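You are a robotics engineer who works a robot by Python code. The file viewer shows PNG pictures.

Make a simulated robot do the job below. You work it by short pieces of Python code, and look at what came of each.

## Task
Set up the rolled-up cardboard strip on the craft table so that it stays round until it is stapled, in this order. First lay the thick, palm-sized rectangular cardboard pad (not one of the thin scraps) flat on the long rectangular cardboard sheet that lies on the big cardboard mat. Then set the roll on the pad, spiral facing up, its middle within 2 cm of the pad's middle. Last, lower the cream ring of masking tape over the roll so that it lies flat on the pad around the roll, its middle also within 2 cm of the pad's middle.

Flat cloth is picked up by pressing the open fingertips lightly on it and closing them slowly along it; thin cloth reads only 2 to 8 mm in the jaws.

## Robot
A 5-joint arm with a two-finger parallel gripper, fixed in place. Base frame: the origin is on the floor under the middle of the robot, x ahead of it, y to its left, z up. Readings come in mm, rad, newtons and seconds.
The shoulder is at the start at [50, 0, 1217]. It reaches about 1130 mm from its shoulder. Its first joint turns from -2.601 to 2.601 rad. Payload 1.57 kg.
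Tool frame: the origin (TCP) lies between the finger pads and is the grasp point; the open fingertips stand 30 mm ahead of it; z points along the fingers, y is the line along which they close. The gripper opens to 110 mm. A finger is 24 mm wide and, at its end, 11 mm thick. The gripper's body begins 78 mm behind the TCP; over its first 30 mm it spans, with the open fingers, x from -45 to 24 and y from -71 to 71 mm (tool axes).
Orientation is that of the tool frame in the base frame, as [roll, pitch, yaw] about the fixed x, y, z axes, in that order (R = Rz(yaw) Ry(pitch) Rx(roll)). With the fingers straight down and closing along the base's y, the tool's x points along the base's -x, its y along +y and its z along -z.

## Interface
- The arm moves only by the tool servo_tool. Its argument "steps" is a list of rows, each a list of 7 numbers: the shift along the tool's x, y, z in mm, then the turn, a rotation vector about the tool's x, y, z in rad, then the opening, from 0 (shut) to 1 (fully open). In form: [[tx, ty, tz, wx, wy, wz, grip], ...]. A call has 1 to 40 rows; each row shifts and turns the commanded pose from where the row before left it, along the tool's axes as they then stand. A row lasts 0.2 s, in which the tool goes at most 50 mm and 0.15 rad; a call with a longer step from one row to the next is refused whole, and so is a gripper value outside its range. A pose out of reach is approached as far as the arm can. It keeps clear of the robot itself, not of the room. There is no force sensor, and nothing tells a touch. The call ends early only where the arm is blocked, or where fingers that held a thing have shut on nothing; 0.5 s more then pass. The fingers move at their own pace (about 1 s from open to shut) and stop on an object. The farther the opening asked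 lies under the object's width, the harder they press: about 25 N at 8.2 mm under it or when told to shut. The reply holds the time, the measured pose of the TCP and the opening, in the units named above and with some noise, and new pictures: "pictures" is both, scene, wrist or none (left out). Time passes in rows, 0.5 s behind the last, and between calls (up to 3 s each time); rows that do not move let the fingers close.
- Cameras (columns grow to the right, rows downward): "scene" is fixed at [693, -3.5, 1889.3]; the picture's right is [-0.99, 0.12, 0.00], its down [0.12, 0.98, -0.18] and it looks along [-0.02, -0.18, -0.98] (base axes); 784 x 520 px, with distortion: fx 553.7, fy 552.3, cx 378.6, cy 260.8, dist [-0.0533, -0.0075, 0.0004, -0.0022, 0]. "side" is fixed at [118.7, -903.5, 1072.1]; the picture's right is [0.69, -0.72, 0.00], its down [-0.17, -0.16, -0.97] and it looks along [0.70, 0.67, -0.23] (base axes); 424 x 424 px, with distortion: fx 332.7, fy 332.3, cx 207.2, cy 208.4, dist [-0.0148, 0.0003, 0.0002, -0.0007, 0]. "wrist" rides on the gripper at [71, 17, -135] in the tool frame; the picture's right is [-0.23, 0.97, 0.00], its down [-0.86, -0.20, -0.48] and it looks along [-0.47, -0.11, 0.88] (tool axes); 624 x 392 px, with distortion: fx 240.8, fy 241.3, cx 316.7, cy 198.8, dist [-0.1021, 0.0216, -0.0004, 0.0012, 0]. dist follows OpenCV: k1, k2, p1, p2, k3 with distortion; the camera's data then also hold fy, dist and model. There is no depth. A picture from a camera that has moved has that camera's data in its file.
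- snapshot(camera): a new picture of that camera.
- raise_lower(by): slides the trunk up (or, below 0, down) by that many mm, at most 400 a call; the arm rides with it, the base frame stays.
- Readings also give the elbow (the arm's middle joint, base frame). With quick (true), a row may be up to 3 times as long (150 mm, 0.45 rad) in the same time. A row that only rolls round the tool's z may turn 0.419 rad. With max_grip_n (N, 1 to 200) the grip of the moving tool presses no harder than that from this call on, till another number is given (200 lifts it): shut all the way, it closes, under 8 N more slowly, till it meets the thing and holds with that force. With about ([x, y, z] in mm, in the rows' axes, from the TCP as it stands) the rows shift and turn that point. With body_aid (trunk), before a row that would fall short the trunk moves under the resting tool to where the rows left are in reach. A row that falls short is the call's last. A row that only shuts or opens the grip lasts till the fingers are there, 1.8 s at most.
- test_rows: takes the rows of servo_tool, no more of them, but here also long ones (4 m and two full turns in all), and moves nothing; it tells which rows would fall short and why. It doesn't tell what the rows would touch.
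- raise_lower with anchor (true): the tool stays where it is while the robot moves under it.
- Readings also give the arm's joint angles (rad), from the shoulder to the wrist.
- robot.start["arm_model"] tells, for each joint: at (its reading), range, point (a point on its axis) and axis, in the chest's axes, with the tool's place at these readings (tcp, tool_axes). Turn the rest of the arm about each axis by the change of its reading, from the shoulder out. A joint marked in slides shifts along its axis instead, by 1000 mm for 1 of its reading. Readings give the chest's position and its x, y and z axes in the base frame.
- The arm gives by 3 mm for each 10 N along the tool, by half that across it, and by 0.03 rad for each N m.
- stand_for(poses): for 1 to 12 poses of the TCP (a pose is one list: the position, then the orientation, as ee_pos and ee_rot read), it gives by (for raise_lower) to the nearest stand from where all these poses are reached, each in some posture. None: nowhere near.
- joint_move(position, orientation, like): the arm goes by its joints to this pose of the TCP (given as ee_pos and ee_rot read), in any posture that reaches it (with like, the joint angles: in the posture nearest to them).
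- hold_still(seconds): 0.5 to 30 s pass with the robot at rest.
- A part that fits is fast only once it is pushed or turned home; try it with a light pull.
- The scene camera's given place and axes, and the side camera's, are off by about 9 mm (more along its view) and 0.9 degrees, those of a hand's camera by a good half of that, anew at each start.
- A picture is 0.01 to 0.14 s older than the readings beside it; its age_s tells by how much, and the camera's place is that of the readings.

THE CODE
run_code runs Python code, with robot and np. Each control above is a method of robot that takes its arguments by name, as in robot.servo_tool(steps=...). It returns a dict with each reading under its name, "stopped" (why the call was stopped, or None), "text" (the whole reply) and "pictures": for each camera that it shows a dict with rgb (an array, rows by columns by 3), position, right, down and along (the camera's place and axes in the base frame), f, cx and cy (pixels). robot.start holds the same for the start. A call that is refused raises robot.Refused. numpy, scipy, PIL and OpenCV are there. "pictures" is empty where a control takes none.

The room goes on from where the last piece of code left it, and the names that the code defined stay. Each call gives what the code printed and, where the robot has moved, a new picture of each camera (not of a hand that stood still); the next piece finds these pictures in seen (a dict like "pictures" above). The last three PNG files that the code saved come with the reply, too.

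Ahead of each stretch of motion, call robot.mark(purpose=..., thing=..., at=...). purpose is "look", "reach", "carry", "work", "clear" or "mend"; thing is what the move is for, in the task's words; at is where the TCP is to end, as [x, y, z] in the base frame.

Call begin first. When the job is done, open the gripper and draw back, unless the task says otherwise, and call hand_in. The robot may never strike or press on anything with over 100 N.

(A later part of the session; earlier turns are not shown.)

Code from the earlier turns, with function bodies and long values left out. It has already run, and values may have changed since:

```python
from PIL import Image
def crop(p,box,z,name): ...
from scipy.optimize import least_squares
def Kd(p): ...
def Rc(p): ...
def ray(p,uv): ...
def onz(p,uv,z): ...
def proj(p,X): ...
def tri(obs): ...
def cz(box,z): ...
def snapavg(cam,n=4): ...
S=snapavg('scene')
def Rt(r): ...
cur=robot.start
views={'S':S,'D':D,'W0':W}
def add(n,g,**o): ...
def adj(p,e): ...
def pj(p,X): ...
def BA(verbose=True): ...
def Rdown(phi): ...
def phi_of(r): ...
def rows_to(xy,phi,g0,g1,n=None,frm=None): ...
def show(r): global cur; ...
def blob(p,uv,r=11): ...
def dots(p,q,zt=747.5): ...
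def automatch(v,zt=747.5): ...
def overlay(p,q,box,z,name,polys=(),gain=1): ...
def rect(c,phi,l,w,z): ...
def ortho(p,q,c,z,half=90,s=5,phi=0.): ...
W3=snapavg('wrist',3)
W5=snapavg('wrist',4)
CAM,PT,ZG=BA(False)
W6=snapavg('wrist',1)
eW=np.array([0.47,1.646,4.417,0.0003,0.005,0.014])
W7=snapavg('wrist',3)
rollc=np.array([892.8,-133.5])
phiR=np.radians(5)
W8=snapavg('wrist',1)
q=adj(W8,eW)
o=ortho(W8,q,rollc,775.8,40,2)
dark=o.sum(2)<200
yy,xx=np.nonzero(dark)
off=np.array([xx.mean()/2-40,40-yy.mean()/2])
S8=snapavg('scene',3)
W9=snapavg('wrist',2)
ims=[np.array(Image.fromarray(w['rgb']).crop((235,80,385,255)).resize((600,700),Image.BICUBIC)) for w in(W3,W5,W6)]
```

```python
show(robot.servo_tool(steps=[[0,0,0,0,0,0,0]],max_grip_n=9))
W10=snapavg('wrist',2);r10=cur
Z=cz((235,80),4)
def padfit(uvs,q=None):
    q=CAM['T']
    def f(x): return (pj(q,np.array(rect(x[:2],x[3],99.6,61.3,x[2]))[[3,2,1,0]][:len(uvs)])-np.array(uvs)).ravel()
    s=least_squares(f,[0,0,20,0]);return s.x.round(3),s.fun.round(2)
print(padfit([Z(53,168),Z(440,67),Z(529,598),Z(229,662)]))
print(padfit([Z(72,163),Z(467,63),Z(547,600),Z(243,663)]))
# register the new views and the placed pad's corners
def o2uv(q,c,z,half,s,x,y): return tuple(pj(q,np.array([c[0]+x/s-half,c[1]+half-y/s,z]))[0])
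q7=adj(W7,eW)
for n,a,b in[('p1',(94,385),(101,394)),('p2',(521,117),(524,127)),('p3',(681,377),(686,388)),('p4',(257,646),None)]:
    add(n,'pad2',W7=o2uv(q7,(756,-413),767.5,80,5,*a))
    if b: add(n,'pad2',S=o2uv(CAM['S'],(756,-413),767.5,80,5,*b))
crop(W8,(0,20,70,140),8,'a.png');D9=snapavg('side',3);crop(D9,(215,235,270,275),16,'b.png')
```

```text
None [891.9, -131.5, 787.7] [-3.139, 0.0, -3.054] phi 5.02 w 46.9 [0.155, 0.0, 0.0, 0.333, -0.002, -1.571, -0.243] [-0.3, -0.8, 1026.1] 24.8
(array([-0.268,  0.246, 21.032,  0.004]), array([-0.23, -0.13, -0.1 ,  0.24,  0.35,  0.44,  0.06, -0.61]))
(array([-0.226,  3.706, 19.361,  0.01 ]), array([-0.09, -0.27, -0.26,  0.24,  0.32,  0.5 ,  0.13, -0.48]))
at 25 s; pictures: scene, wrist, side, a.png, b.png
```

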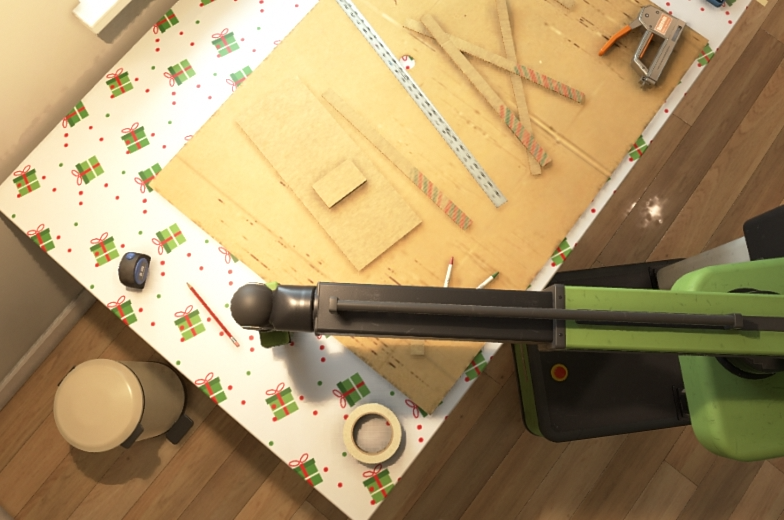

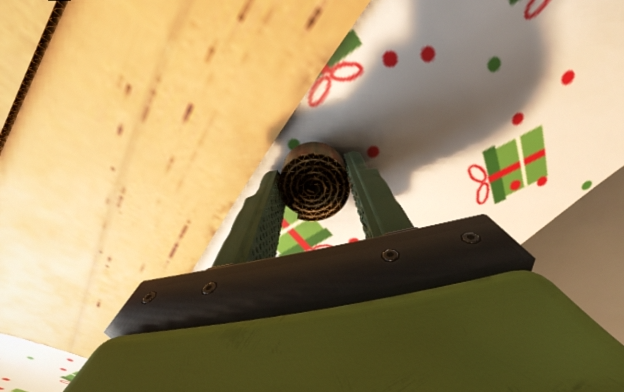

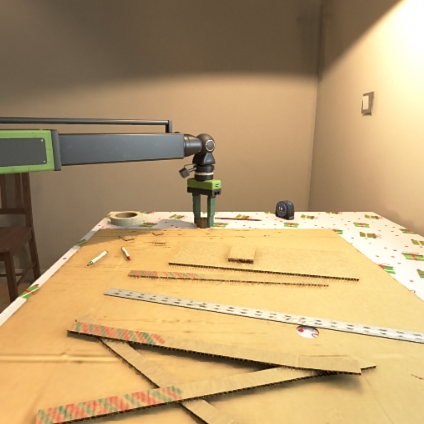

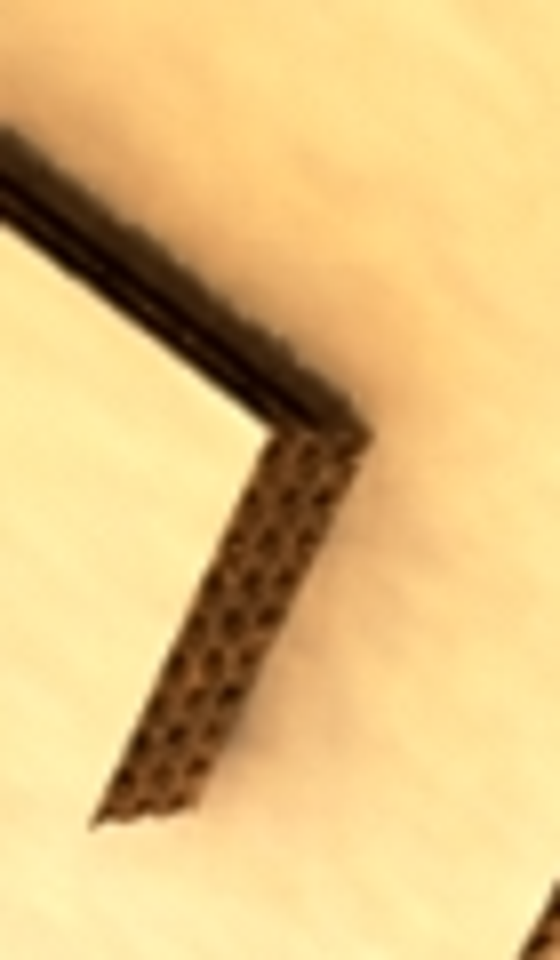

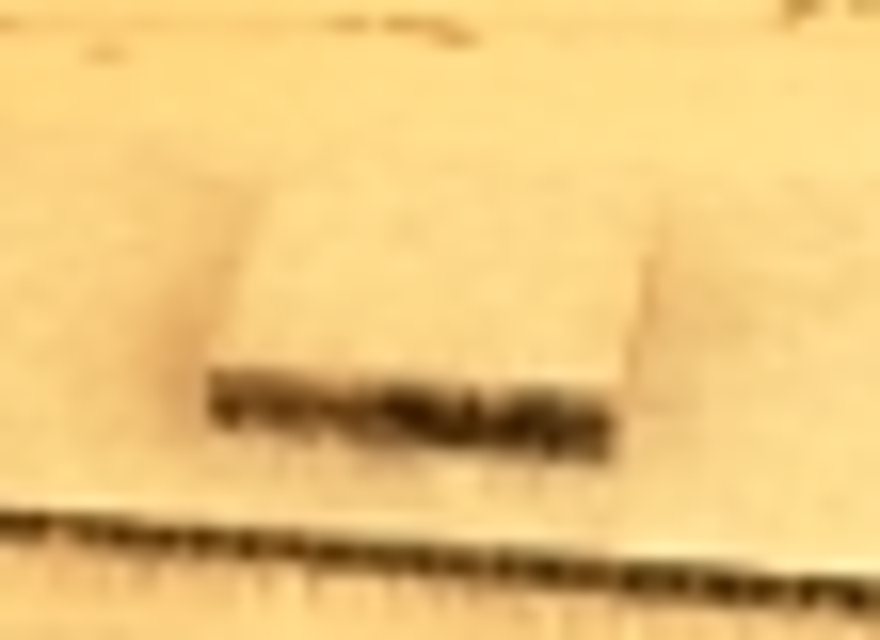

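```python
A8=cz((0,20),8);B8=cz((215,235),16)
add('p2','pad2',W8=A8(272,434));add('p3','pad2',W8=A8(90,828));add('p1','pad2',D=B8(208,368));add('p4','pad2',D=B8(618,390))
for v in('W7','W8','W9'): automatch(v,748.1)
CAM,PT,ZG=BA(False)
pc=np.mean([PT['p%d'%i] for i in range(1,5)],0);print([PT['p%d'%i] for i in range(1,5)],pc)
for n,uv in(('p2',A8(374,432)),('p3',A8(195,806))):
    print(least_squares(lambda h:pj(CAM['W8'],PT[n]-[0,0,h[0]])[0]-uv,[10]).x)
```

```text
W7 matched 1
W8 matched 8
W9 matched 6
cost 133.64156143573808 n 255
[[-12.108  -8.96    8.54    0.011  -0.009  -0.012]
 [ -8.163  -6.851  -1.307  -0.007  -0.001  -0.006]
 [  0.302   2.349  -0.802  -0.001   0.007   0.016]
 [ -1.928   1.025  -0.531   0.     -0.002  -0.   ]
 [  0.61   -0.06   -0.549   0.      0.      0.001]
 [  0.456  -0.869   0.101   0.001   0.002  -0.   ]
 [  0.153  -0.01   -2.326   0.      0.     -0.   ]
 [  0.145   0.456   0.763  -0.001  -0.001   0.001]
 [  0.608   0.067   0.201  -0.      0.001  -0.   ]
 [ -0.047   0.378  -0.062  -0.     -0.     -0.   ]
 [ -0.697   0.179   0.079  -0.     -0.001  -0.   ]
 [  0.068   0.051  -0.375   0.      0.      0.   ]]
{'mat': (np.float64(757.7), np.float64(1.1)), 'pad': (np.float64(764.8), np.float64(1.0)), 'pad2': (np.float64(774.5), np.float64(1.0)), 'sheet': (np.float64(763.0), np.float64(1.0)), 'tab': (np.float64(754.7), np.float64(0.9))}
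mat2 [1160.4 -458.9  757.7] [1.3 1.3 1.1] {'S': 0.8, 'W0': 2.9, 'D': 0.8}
tips [[2.5, -1.9], [-3.5, 0.2], [-1.9, 1.6], [2.3, -1.2], [2.0, -1.9], [-2.9, -0.3], [-1.8, 1.4]]
[array([ 693.541, -410.338,  774.505]), array([ 778.299, -357.208,  774.521]), array([ 810.276, -409.02 ,  774.535]), array([ 725.775, -462.071,  774.568])] [ 751.973 -409.659  774.532]
[10.433]
[10.809]
at 25 s; pictures: none, as the robot has not moved
```

```python
import scipy.optimize as so
def least_squares(f,x0,**k):
    if 'loss' in k:
        x=np.array(x0,float)
        for it in range(8):
            r=f(x);J_=np.array([(f(x+np.eye(len(x))[i]*1e-5)-r)/1e-5 for i in range(len(x))]).T
            w=np.ones_like(r) if it<3 else (1+(r/2)**2)**-.25
            x=x-np.linalg.lstsq(J_*w[:,None],r*w,rcond=None)[0]
        r=f(x);return so.OptimizeResult(x=x,jac=J_*w[:,None],fun=r,cost=float(np.sum(4*(np.sqrt(1+(r/2)**2)-1))))
    return so.least_squares(f,x0,**k)
CAM,PT,ZG=BA(False)
pc=np.mean([PT['p%d'%i] for i in range(1,5)],0);print([PT['p%d'%i] for i in range(1,5)],pc,PT['ringtop'],PT['rolltop'])
for n,uv in(('p2',A8(374,432)),('p3',A8(195,806))):
    print(least_squares(lambda h:pj(CAM['W8'],PT[n]-[0,0,h[0]])[0]-uv,[10]).x)
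```

```text
cost 82.30565686878376 n 255
[[-3.87  -2.927 11.786  0.015 -0.018 -0.011]
 [-6.378 -1.58  -3.38  -0.006 -0.002 -0.005]
 [ 0.459  1.52   4.296 -0.     0.005  0.016]
 [-0.164  0.303 -0.347  0.    -0.     0.   ]
 [ 0.783  0.103 -0.563 -0.     0.     0.   ]
 [ 0.248 -1.26   0.801  0.001  0.002 -0.   ]
 [-0.479 -0.275 -1.507  0.     0.    -0.001]
 [-0.367  0.329  1.354 -0.001 -0.001  0.   ]
 [ 0.29  -0.074  0.099 -0.     0.     0.   ]
 [-0.441  0.235 -0.199 -0.    -0.001  0.   ]
 [-0.122  0.145  0.219 -0.     0.    -0.   ]
 [ 0.466 -0.011 -0.263  0.     0.     0.   ]]
{'mat': (np.float64(751.6), np.float64(0.8)), 'pad': (np.float64(758.7), np.float64(0.7)), 'pad2': (np.float64(769.3), np.float64(0.7)), 'sheet': (np.float64(757.0), np.float64(0.7)), 'tab': (np.float64(748.1), np.float64(0.6))}
mat2 [1164.9 -460.   751.7] [1.1 1.  0.8] {'S': 0.5, 'W0': 2.2, 'D': 0.6}
tips [[0.5, -1.2], [-1.2, -0.0], [0.4, 2.2], [0.7, 0.1], [0.4, -1.3], [-1.1, -0.5], [-0.0, 2.1]]
[array([ 695.04 , -410.471,  769.25 ]), array([ 779.904, -357.329,  769.288]), array([ 811.958, -409.241,  769.307]), array([ 727.361, -462.386,  769.307])] [ 753.566 -409.857  769.288] [737.505 104.273 771.972] [ 891.544 -133.542  775.811]
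[10.404]
[10.779]
at 25 s; pictures: none, as the robot has not moved
```

```python
eW=np.array([0.459,1.52,4.296,0,0.005,0.016])
robot.mark(purpose='carry',thing='rolled-up cardboard strip',at=[753.,-406.5,809.3])
show(robot.raise_lower(by=50))
if 42<cur['gripper_width']<51:
    show(robot.servo_tool(steps=rows_to([752.8,-406.5],phiR,0,0,frm=([892.3,-131.7],phiR))))
W11=snapavg('wrist',2);views['W11']=W11;r11=cur;q=adj(W11,eW)
Image.fromarray(np.hstack([ortho(W11,q,pc,769.3,70),ortho(W11,q,pc,825.8,70)])).save('a.png')
```

```text
None [891.4, -131.1, 836.6] [-3.139, 0.0, -3.054] phi 5.02 w 46.9 [0.155, 0.0, 0.0, 0.332, -0.002, -1.571, -0.243] [-0.3, -0.0, 1075.7] 25.9
None [754.6, -406.5, 838.6] [-3.141, 0.0, -3.054] phi 5.02 w 46.9 [0.524, 0.0, 0.0, 0.293, 0.0, -1.571, -0.613] [0.8, -0.2, 1076.5] 28.7
at 29 s; pictures: scene, wrist, side, a.png
```

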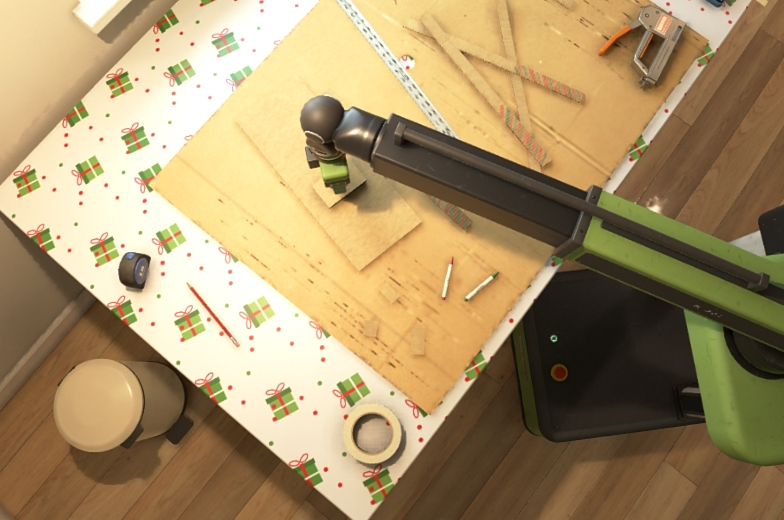

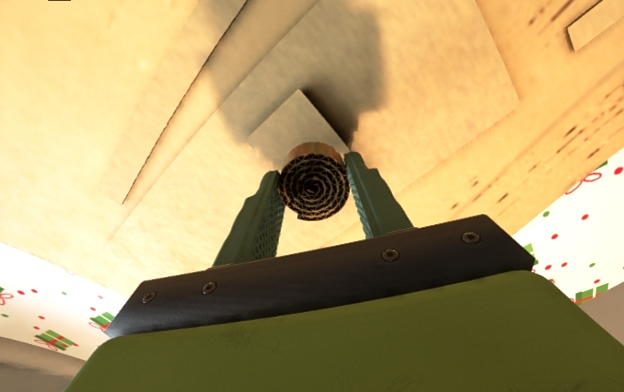

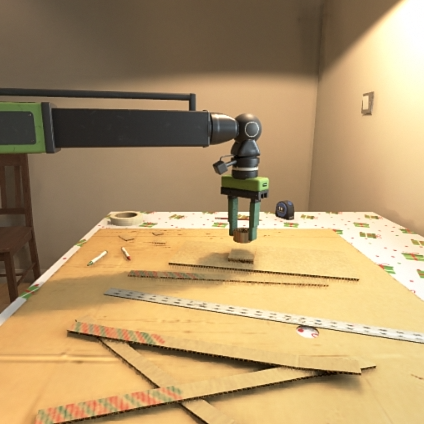

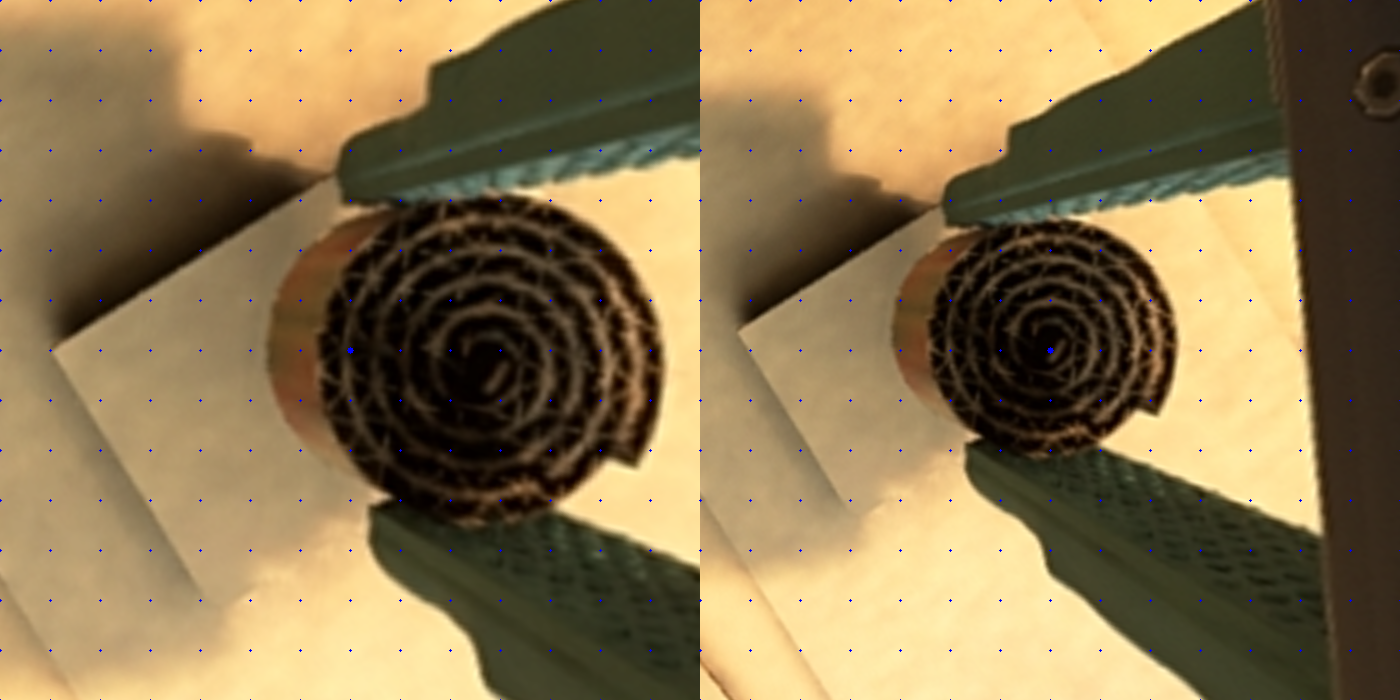

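```python
show(robot.raise_lower(by=-28.2))
robot.mark(purpose='clear',thing='rolled-up cardboard strip',at=[753.,-406.5,854.])
show(robot.servo_tool(steps=[[0,0,0,0,0,0,62/110]]))
W12=snapavg('wrist',1);r12=cur
show(robot.raise_lower(by=45))
W13=snapavg('wrist',2);views['W13']=W13;r13=cur;q=adj(W13,eW)
Image.fromarray(np.hstack([ortho(W13,q,pc,769.3,70),ortho(W13,q,pc,797,70)])).save('a.png')
ims=[np.array(Image.fromarray(w['rgb']).crop((260,130,370,230)).resize((660,600),Image.BICUBIC)) for w in(W11,W12)]
Image.fromarray(np.hstack(ims)).save('b.png')
```

```text
None [753.1, -405.7, 809.4] [-3.139, 0.0, -3.054] phi 5.02 w 46.9 [0.524, 0.0, 0.0, 0.293, -0.002, -1.571, -0.611] [-1.7, 0.1, 1048.5] 29.6
None [753.1, -405.6, 809.6] [-3.139, 0.0, -3.054] phi 5.02 w 61.9 [0.524, 0.0, 0.0, 0.293, -0.002, -1.571, -0.611] [-1.7, 0.1, 1048.7] 30.1
None [753.7, -407.8, 854.5] [-3.141, 0.0, -3.054] phi 5.02 w 61.9 [0.524, 0.0, 0.0, 0.293, -0.002, -1.571, -0.611] [-0.4, 1.3, 1091.6] 31.3
at 31 s; pictures: scene, wrist, side, a.png, b.png
```

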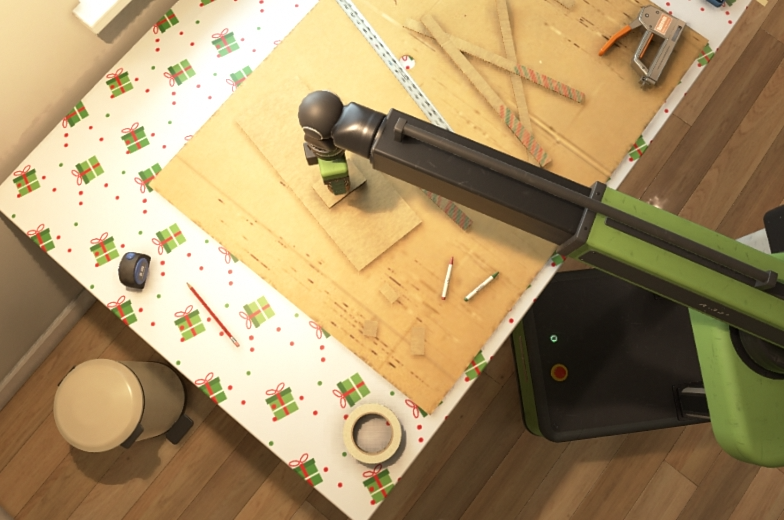

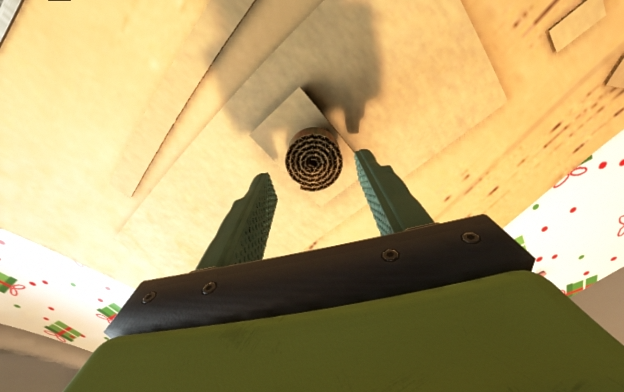

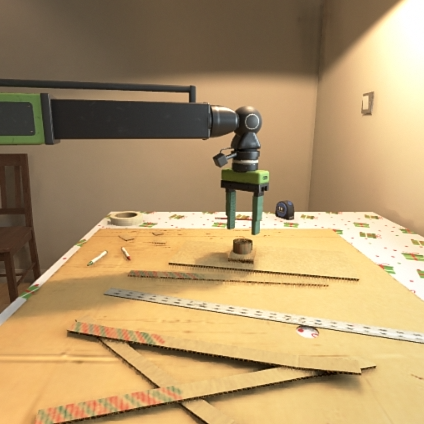

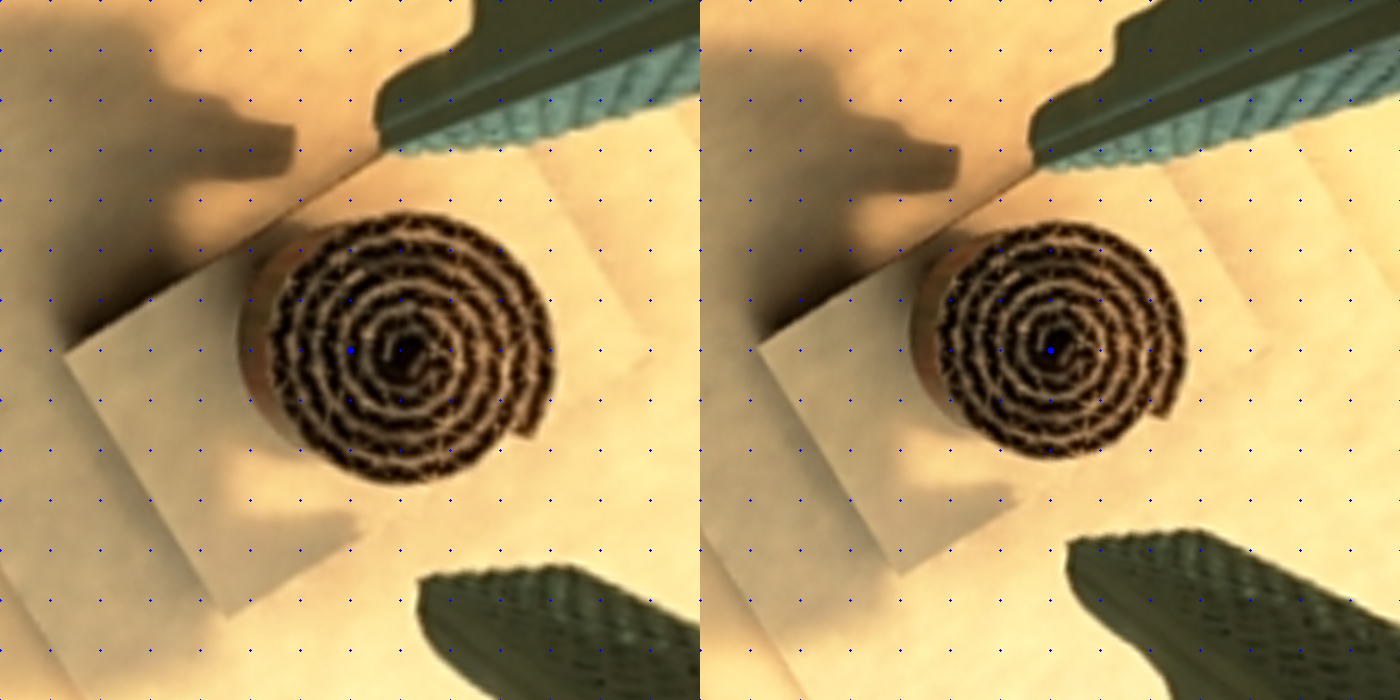

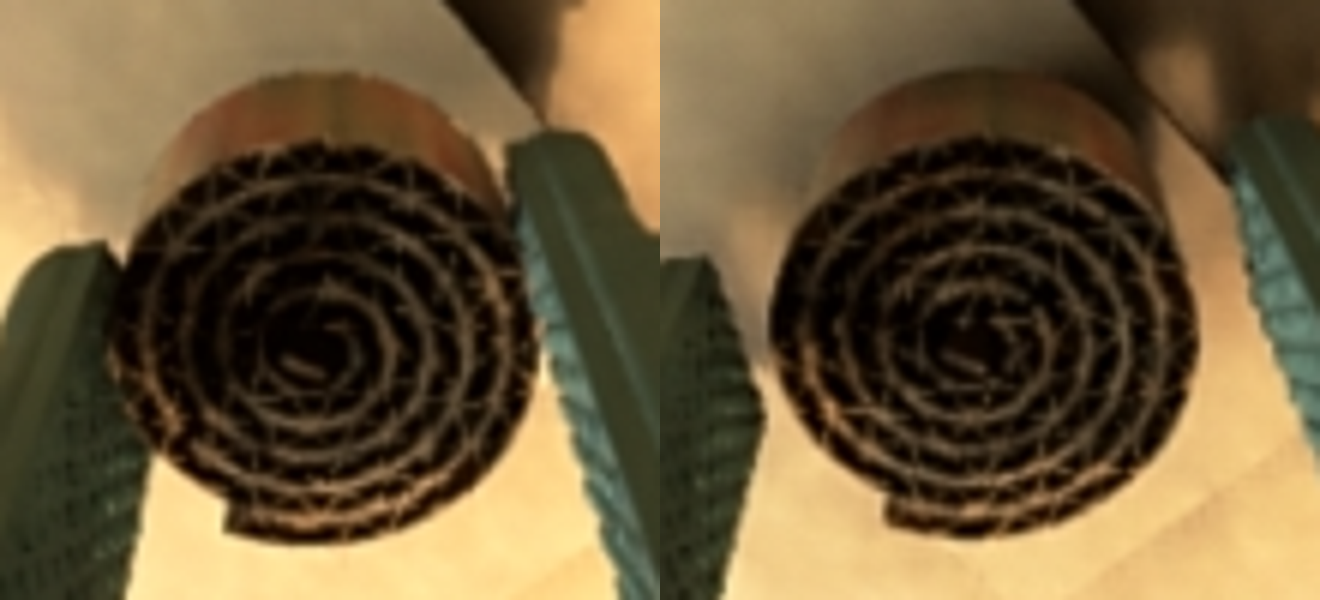

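```python
ringc=np.array([738.5,104.3]);ty=Rdown(phiR)[:2,1]
Sx=snapavg('scene',2)
dd=np.abs(Sx['rgb'][395:470,335:410].astype(float)-S['rgb'][395:470,335:410]).mean();print('ring area change',dd)
if dd<8:
    g=ringc-46*ty
    robot.mark(purpose='reach',thing='ring of masking tape',at=[float(g[0]),float(g[1]),784.])
    show(robot.servo_tool(steps=rows_to(g,phiR,62,44,frm=([753.6,-406.5],phiR))))
    W14=snapavg('wrist',2);views['W14']=W14;r14=cur;q=adj(W14,eW)
    Image.fromarray(ortho(W14,q,ringc,772,80)).save('a.png')
```

```text
ring area change 2.0938666666666665
None [742.3, 57.4, 855.1] [3.138, 0.004, -3.054] phi 5.02 w 44.2 [-0.084, 0.0, 0.0, 0.175, 0.002, -1.567, -0.003] [-0.4, 1.3, 1091.6] 35.3
at 35 s; pictures: scene, wrist, side, a.png
```

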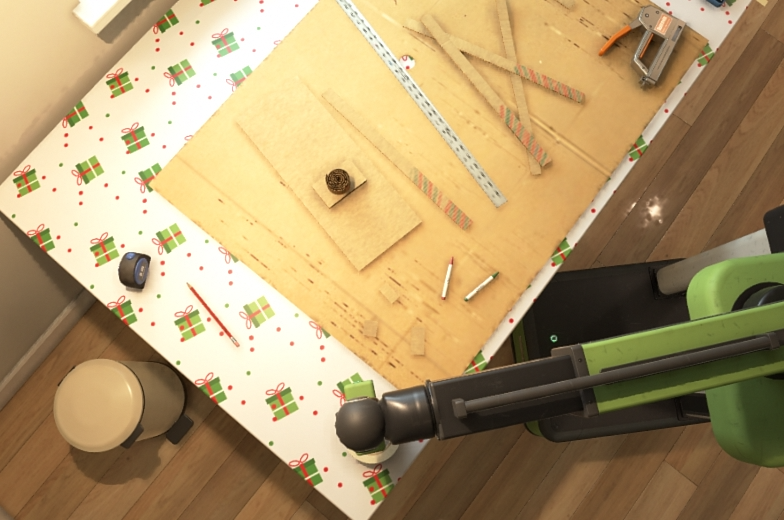

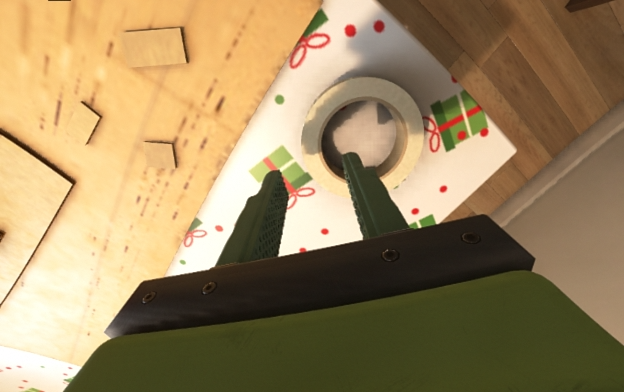

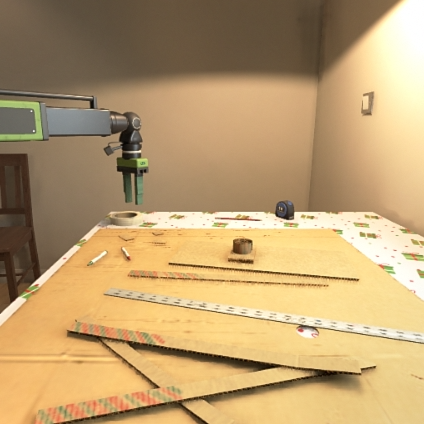

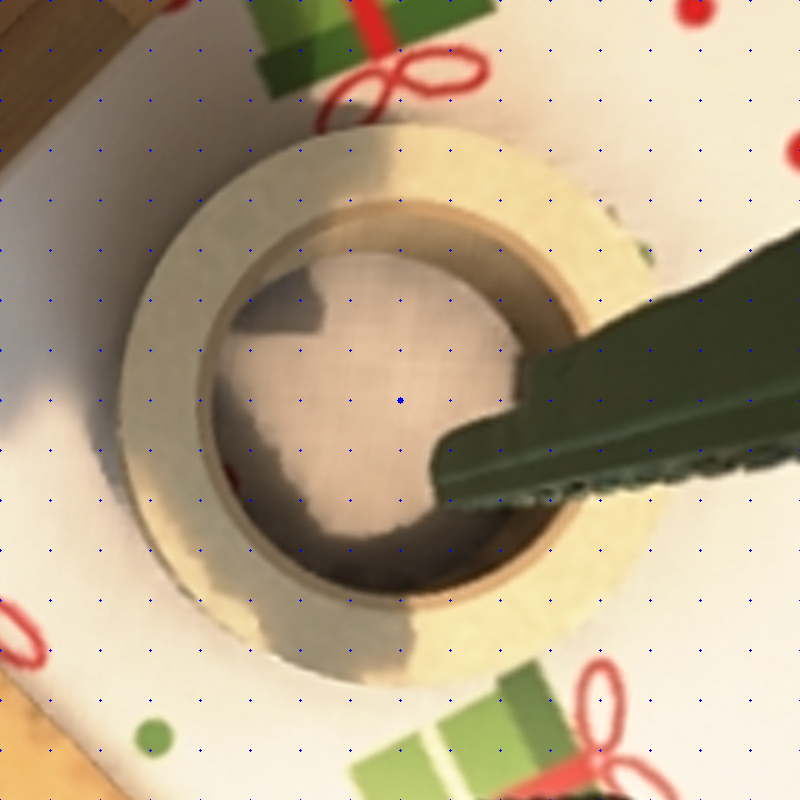

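```python
show(robot.raise_lower(by=-69.5))
W15=snapavg('wrist',2);r15=cur;q=adj(W15,eW)
Image.fromarray(np.hstack([ortho(W15,q,ringc,772,80),ortho(snapavg('scene',3),CAM['S'],pc,769.3,80)])).save('a.png')
```

```text
None [740.8, 57.5, 784.7] [3.138, 0.004, -3.054] phi 5.02 w 44.2 [-0.082, 0.0, 0.0, 0.173, 0.002, -1.567, -0.003] [-1.0, -0.5, 1022.3] 36.5
at 37 s; pictures: scene, wrist, side, a.png
```

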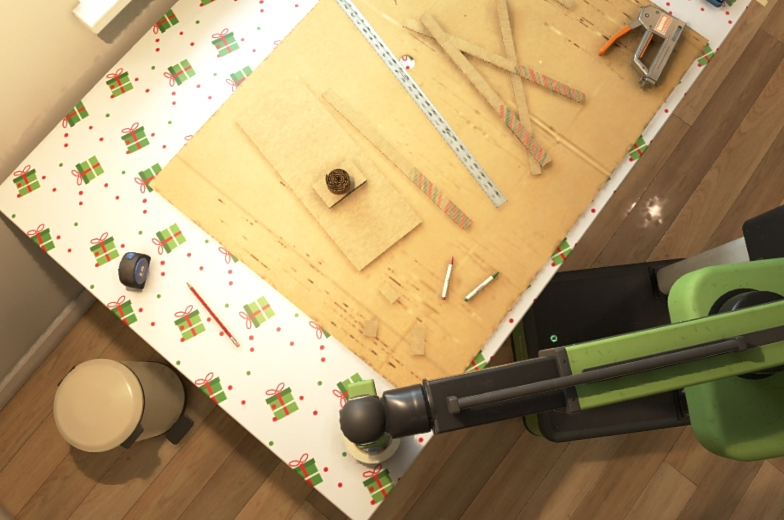

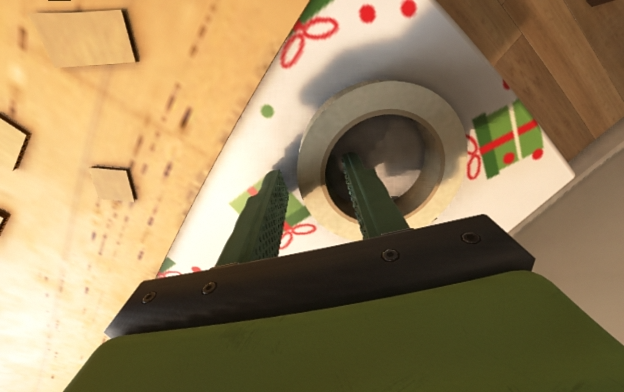

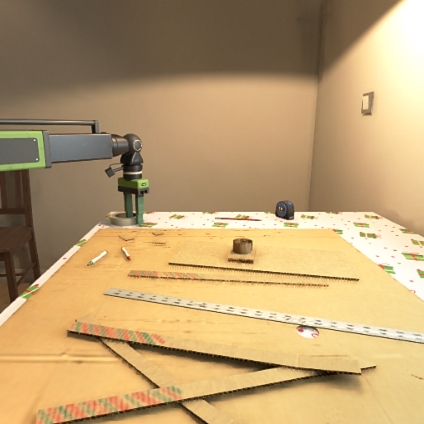

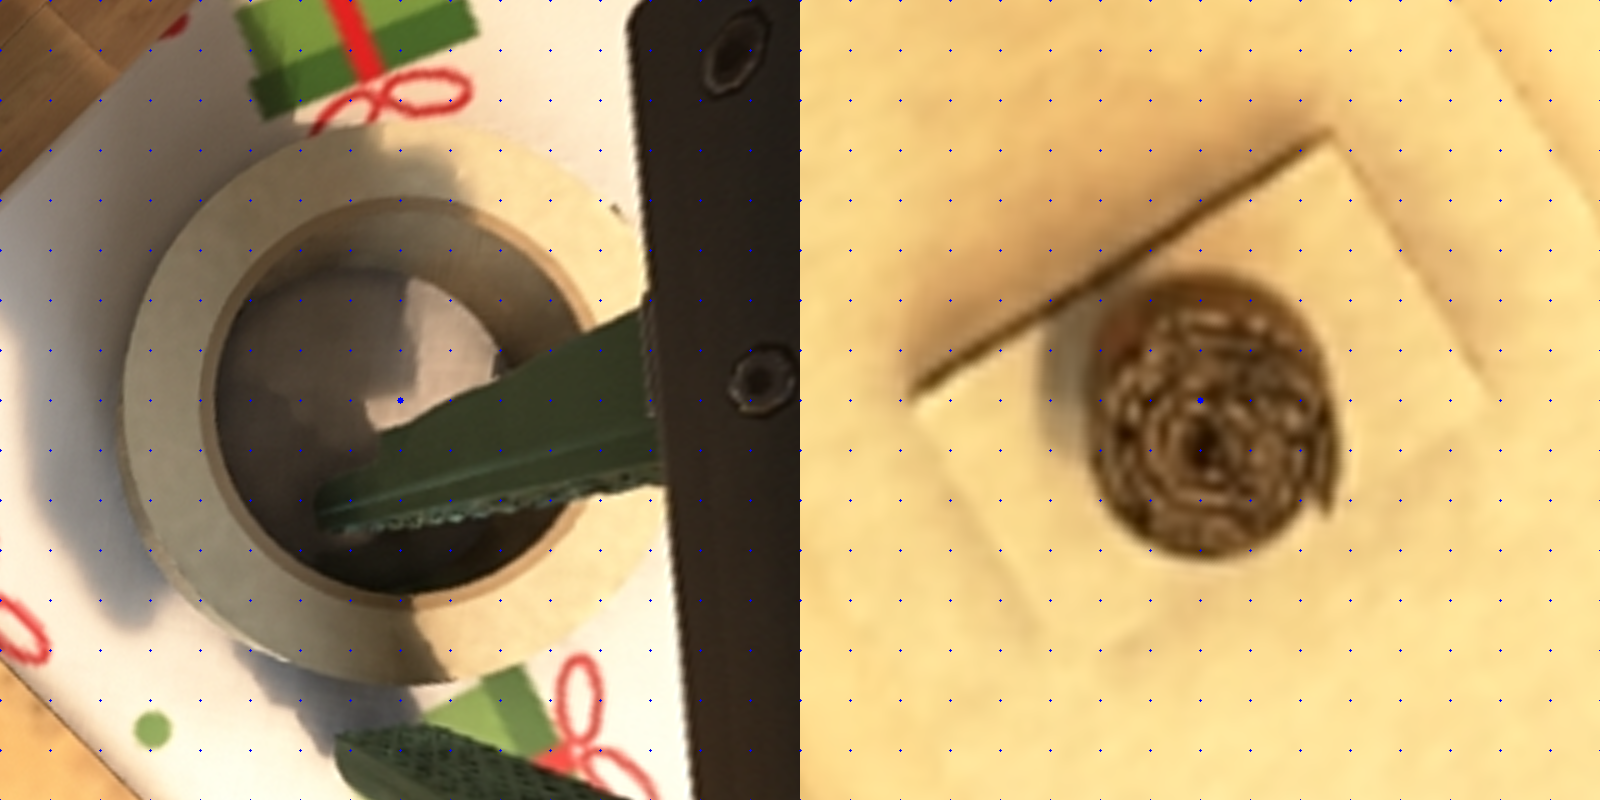

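```python
show(robot.servo_tool(steps=[[0,0,0,0,0,0,0]],max_grip_n=25))
W16=snapavg('wrist',2);r16=cur
if 14<cur['gripper_width']<24:
    robot.mark(purpose='carry',thing='ring of masking tape',at=[759.5,-460.8,806.])
    show(robot.raise_lower(by=72))
W17=snapavg('wrist',2);r17=cur
def circ(c,r,z): 
    a=np.linspace(0,2*np.pi,72,endpoint=False);return np.c_[c[0]+r*np.cos(a),c[1]+r*np.sin(a),np.full(72,z)]
pol=[(circ((0,46),56,12.7),(0,255,255)),(circ((0,46),38,12.7),(0,255,255)),(circ((0,46),38,36.6),(255,0,255))]
overlay(W16,CAM['T'],(280,60,490,250),5,'a.png',pol,1.3);overlay(W17,CAM['T'],(280,60,490,250),5,'b.png',pol,1.3)
crop(snapavg('side',3),(90,160,170,235),12,'c.png')
```

```text
None [740.8, 57.5, 785.0] [3.138, 0.004, -3.056] phi 4.9 w 17.8 [-0.084, 0.0, 0.0, 0.173, 0.002, -1.567, -0.003] [-1.0, -0.5, 1022.6] 37.3
None [741.8, 58.6, 857.9] [3.14, 0.004, -3.054] phi 5.02 w 17.8 [-0.084, 0.0, 0.0, 0.173, 0.0, -1.567, -0.003] [-0.1, -0.1, 1095.8] 38.6
at 39 s; pictures: scene, wrist, side, a.png, b.png, c.png
```

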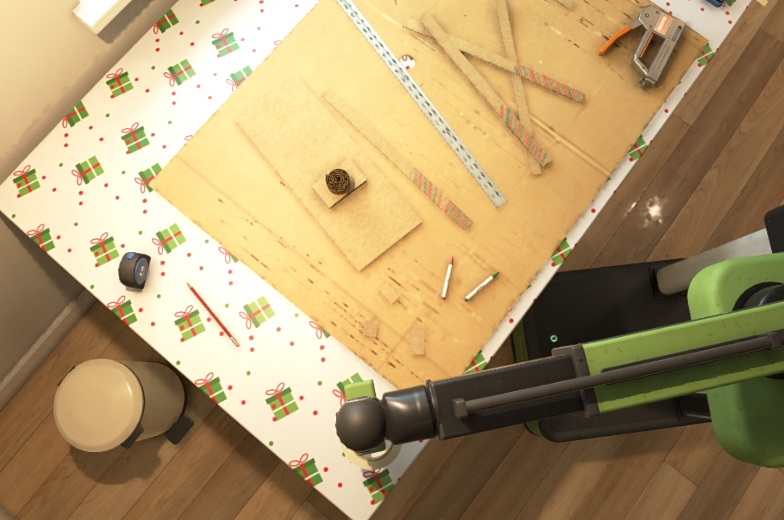

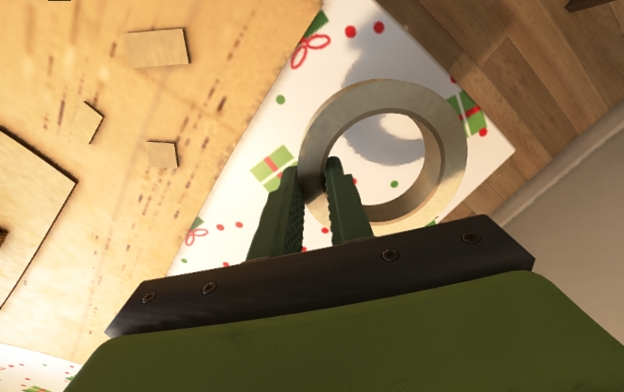

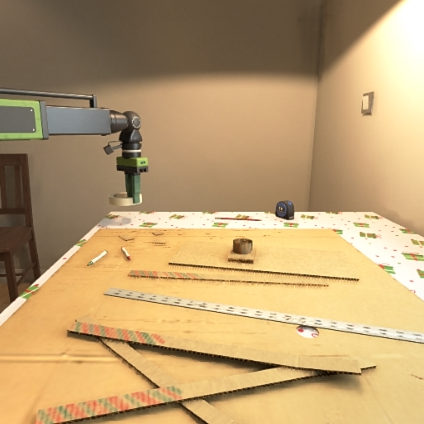

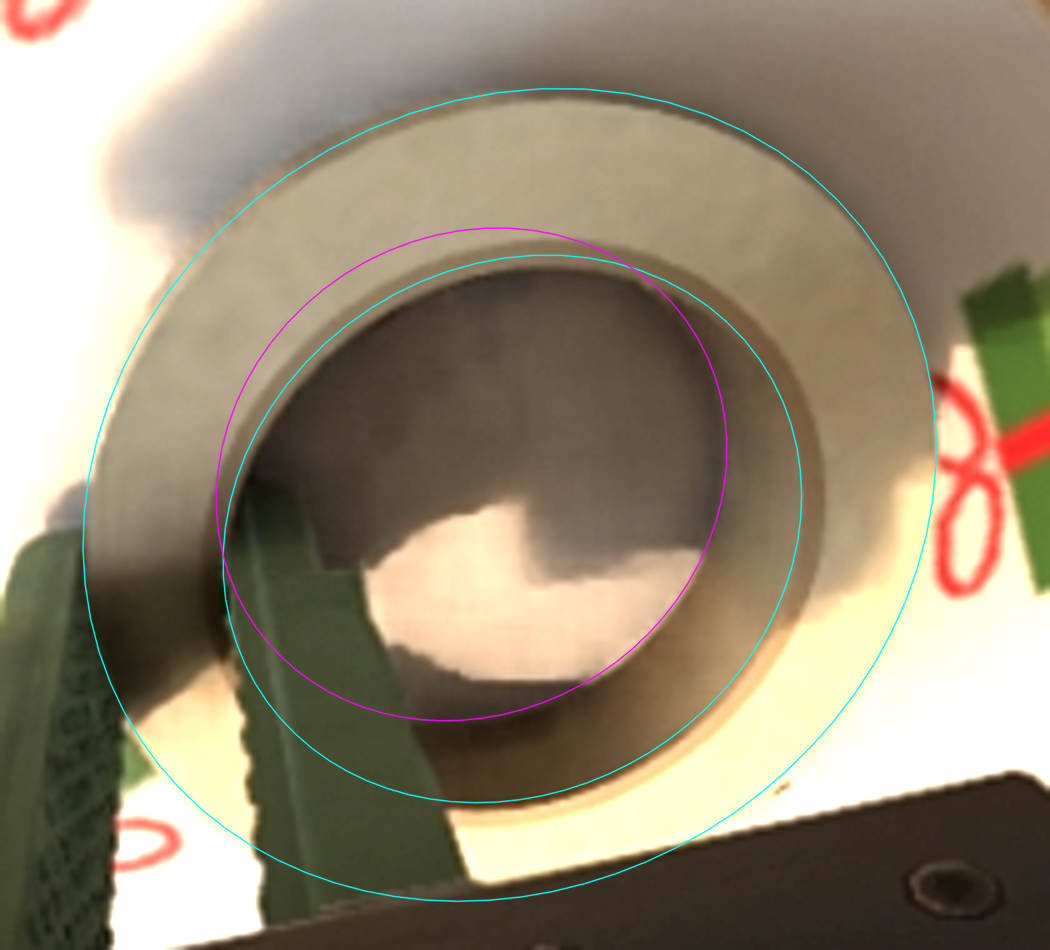

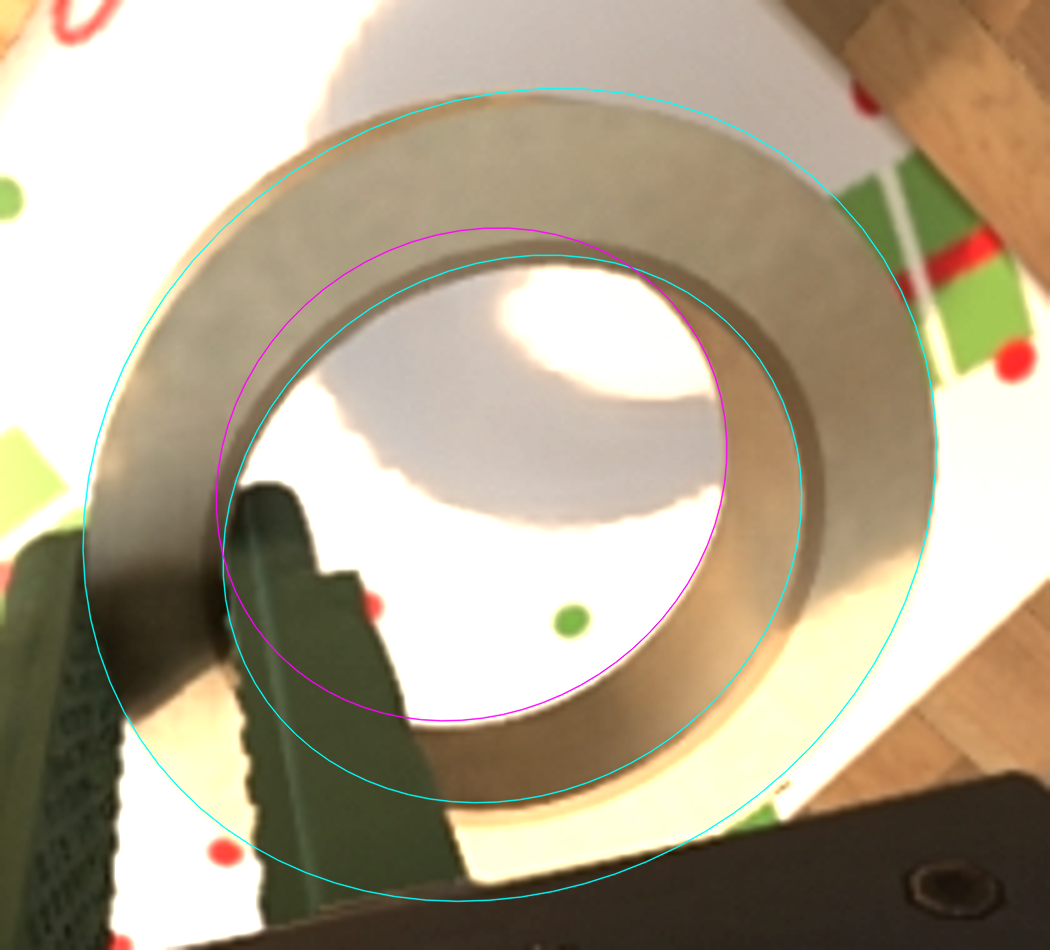

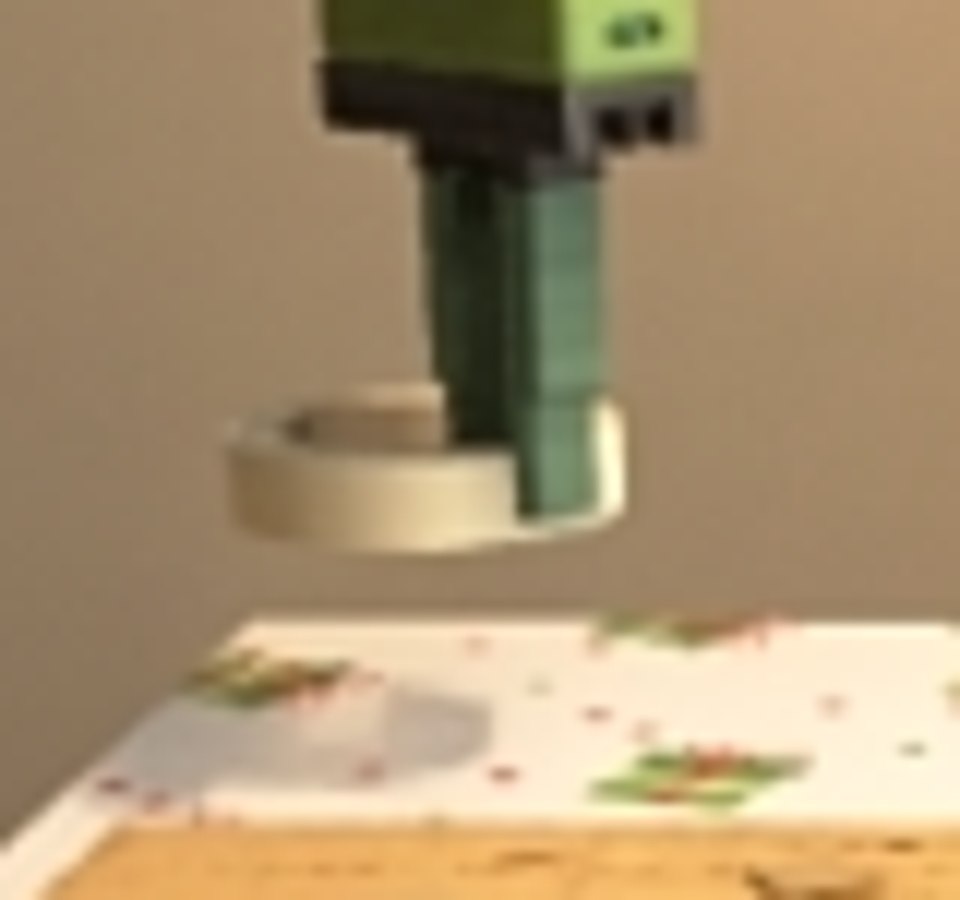

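```python
show(robot.servo_tool(steps=rows_to([758.5,-460.9],phiR,0,0,frm=([741.8,58.2],phiR))))
W18=snapavg('wrist',2);r18=cur
zt=cur['ee_pos'][2]-796.8
pol=[(circ((-1.1,46.3),38,12.7),(0,255,255)),(circ((-1.1,46.3),38,36.6),(255,0,255)),(circ((-1.1,53.5),24,zt),(0,255,0))]
overlay(W18,CAM['T'],(280,60,490,250),5,'a.png',pol,1.2)
crop(snapavg('side',3),(210,195,290,275),12,'c.png')
```

```text
None [759.5, -460.9, 856.4] [-3.139, 0.0, -3.054] phi 5.02 w 17.8 [0.576, 0.0, 0.0, 0.325, -0.002, -1.569, -0.663] [-0.1, -0.2, 1095.5] 42.6
at 43 s; pictures: scene, wrist, side, a.png, c.png
```

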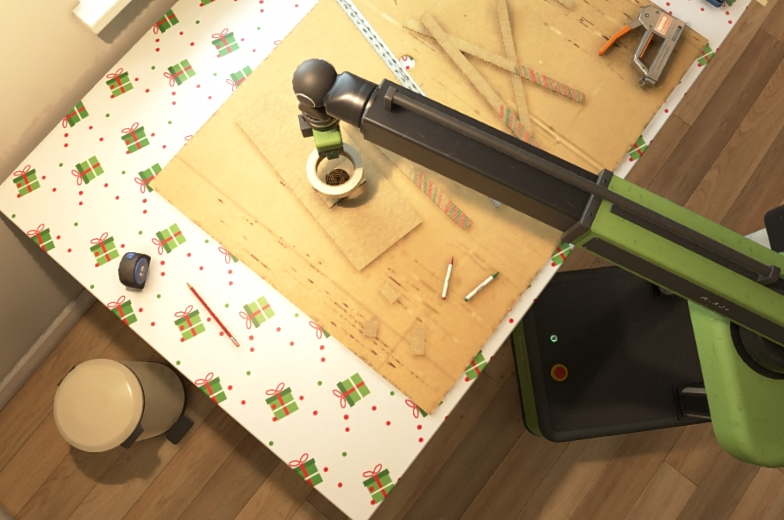

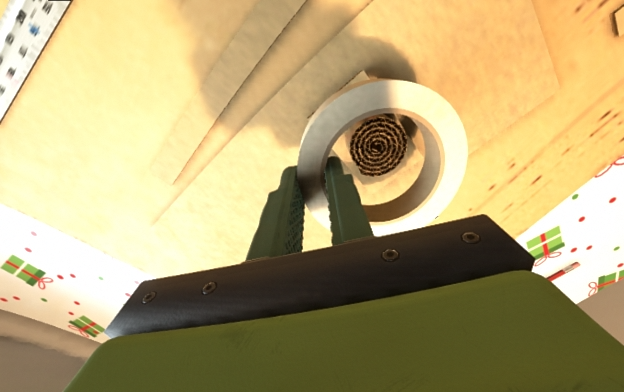

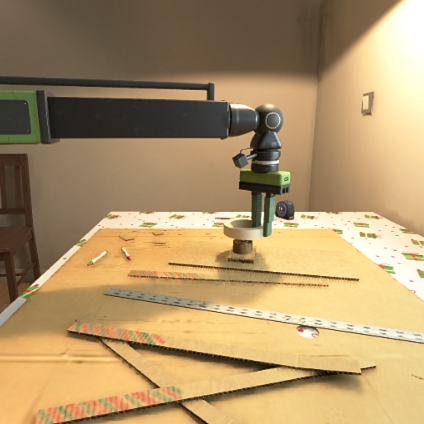

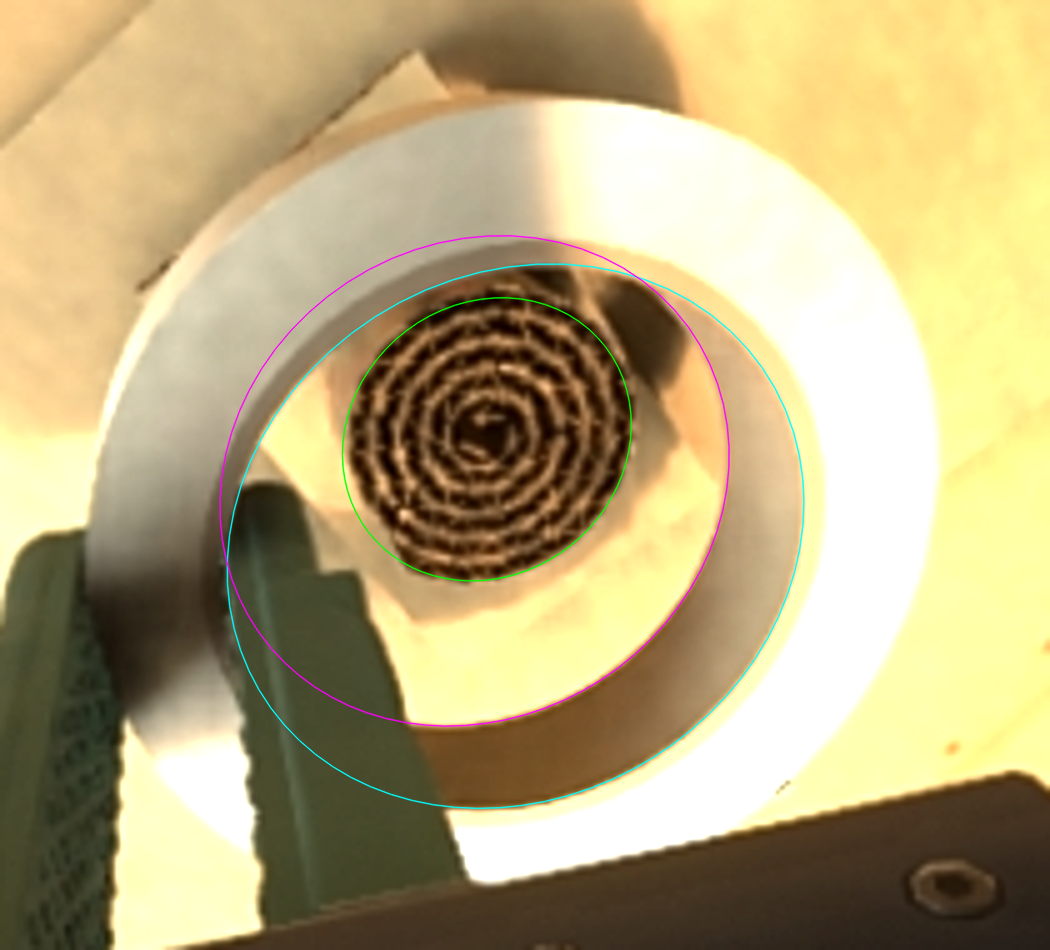

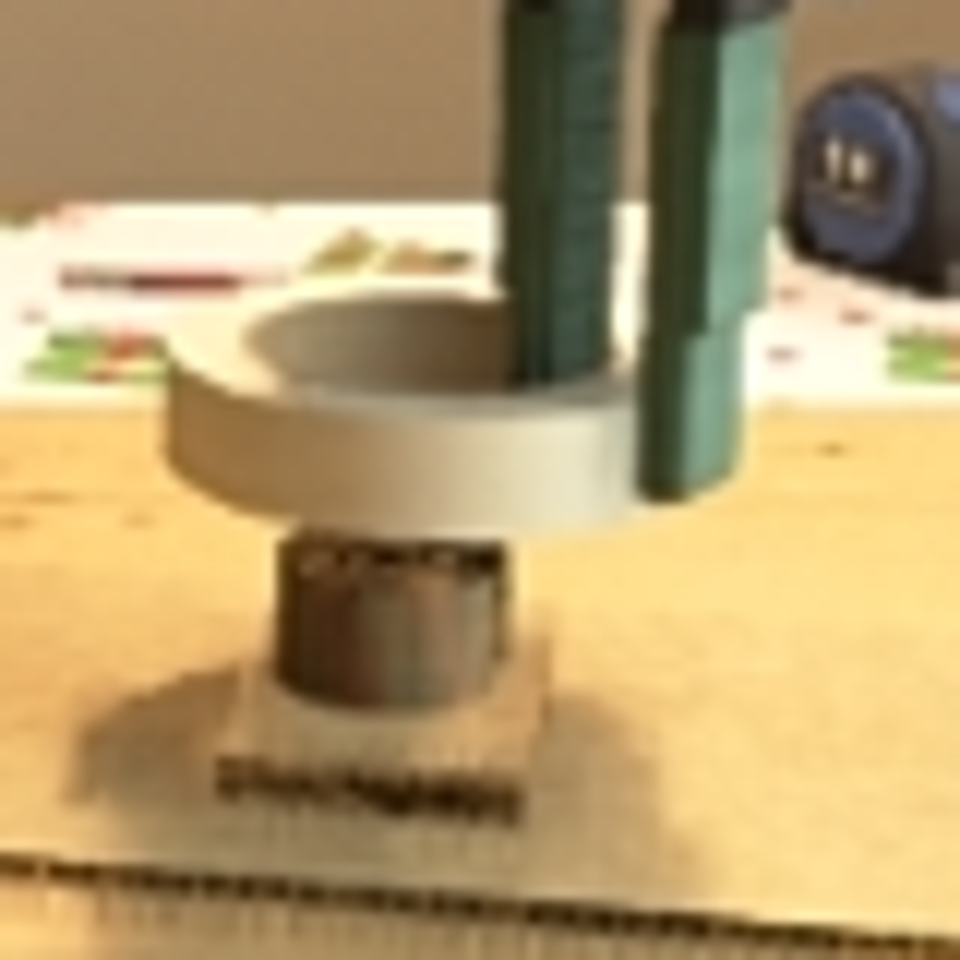

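```python
show(robot.raise_lower(by=-50.2))
W19=snapavg('wrist',2);r19=cur
zt=cur['ee_pos'][2]-796.8
pol=[(circ((-1.1,46.3),38,12.7),(0,255,255)),(circ((-1.1,46.3),38,36.6),(255,0,255)),(circ((-1.1,53.5),24,zt),(0,255,0))]
overlay(W19,CAM['T'],(280,50,490,250),5,'a.png',pol,1.0)
crop(snapavg('side',3),(210,205,290,275),12,'c.png')
```

```text
None [759.3, -461.5, 807.7] [-3.139, 0.0, -3.054] phi 5.02 w 17.8 [0.576, 0.0, 0.0, 0.326, -0.002, -1.569, -0.663] [0.4, -0.7, 1046.3] 43.8
at 44 s; pictures: scene, wrist, side, a.png, c.png
```

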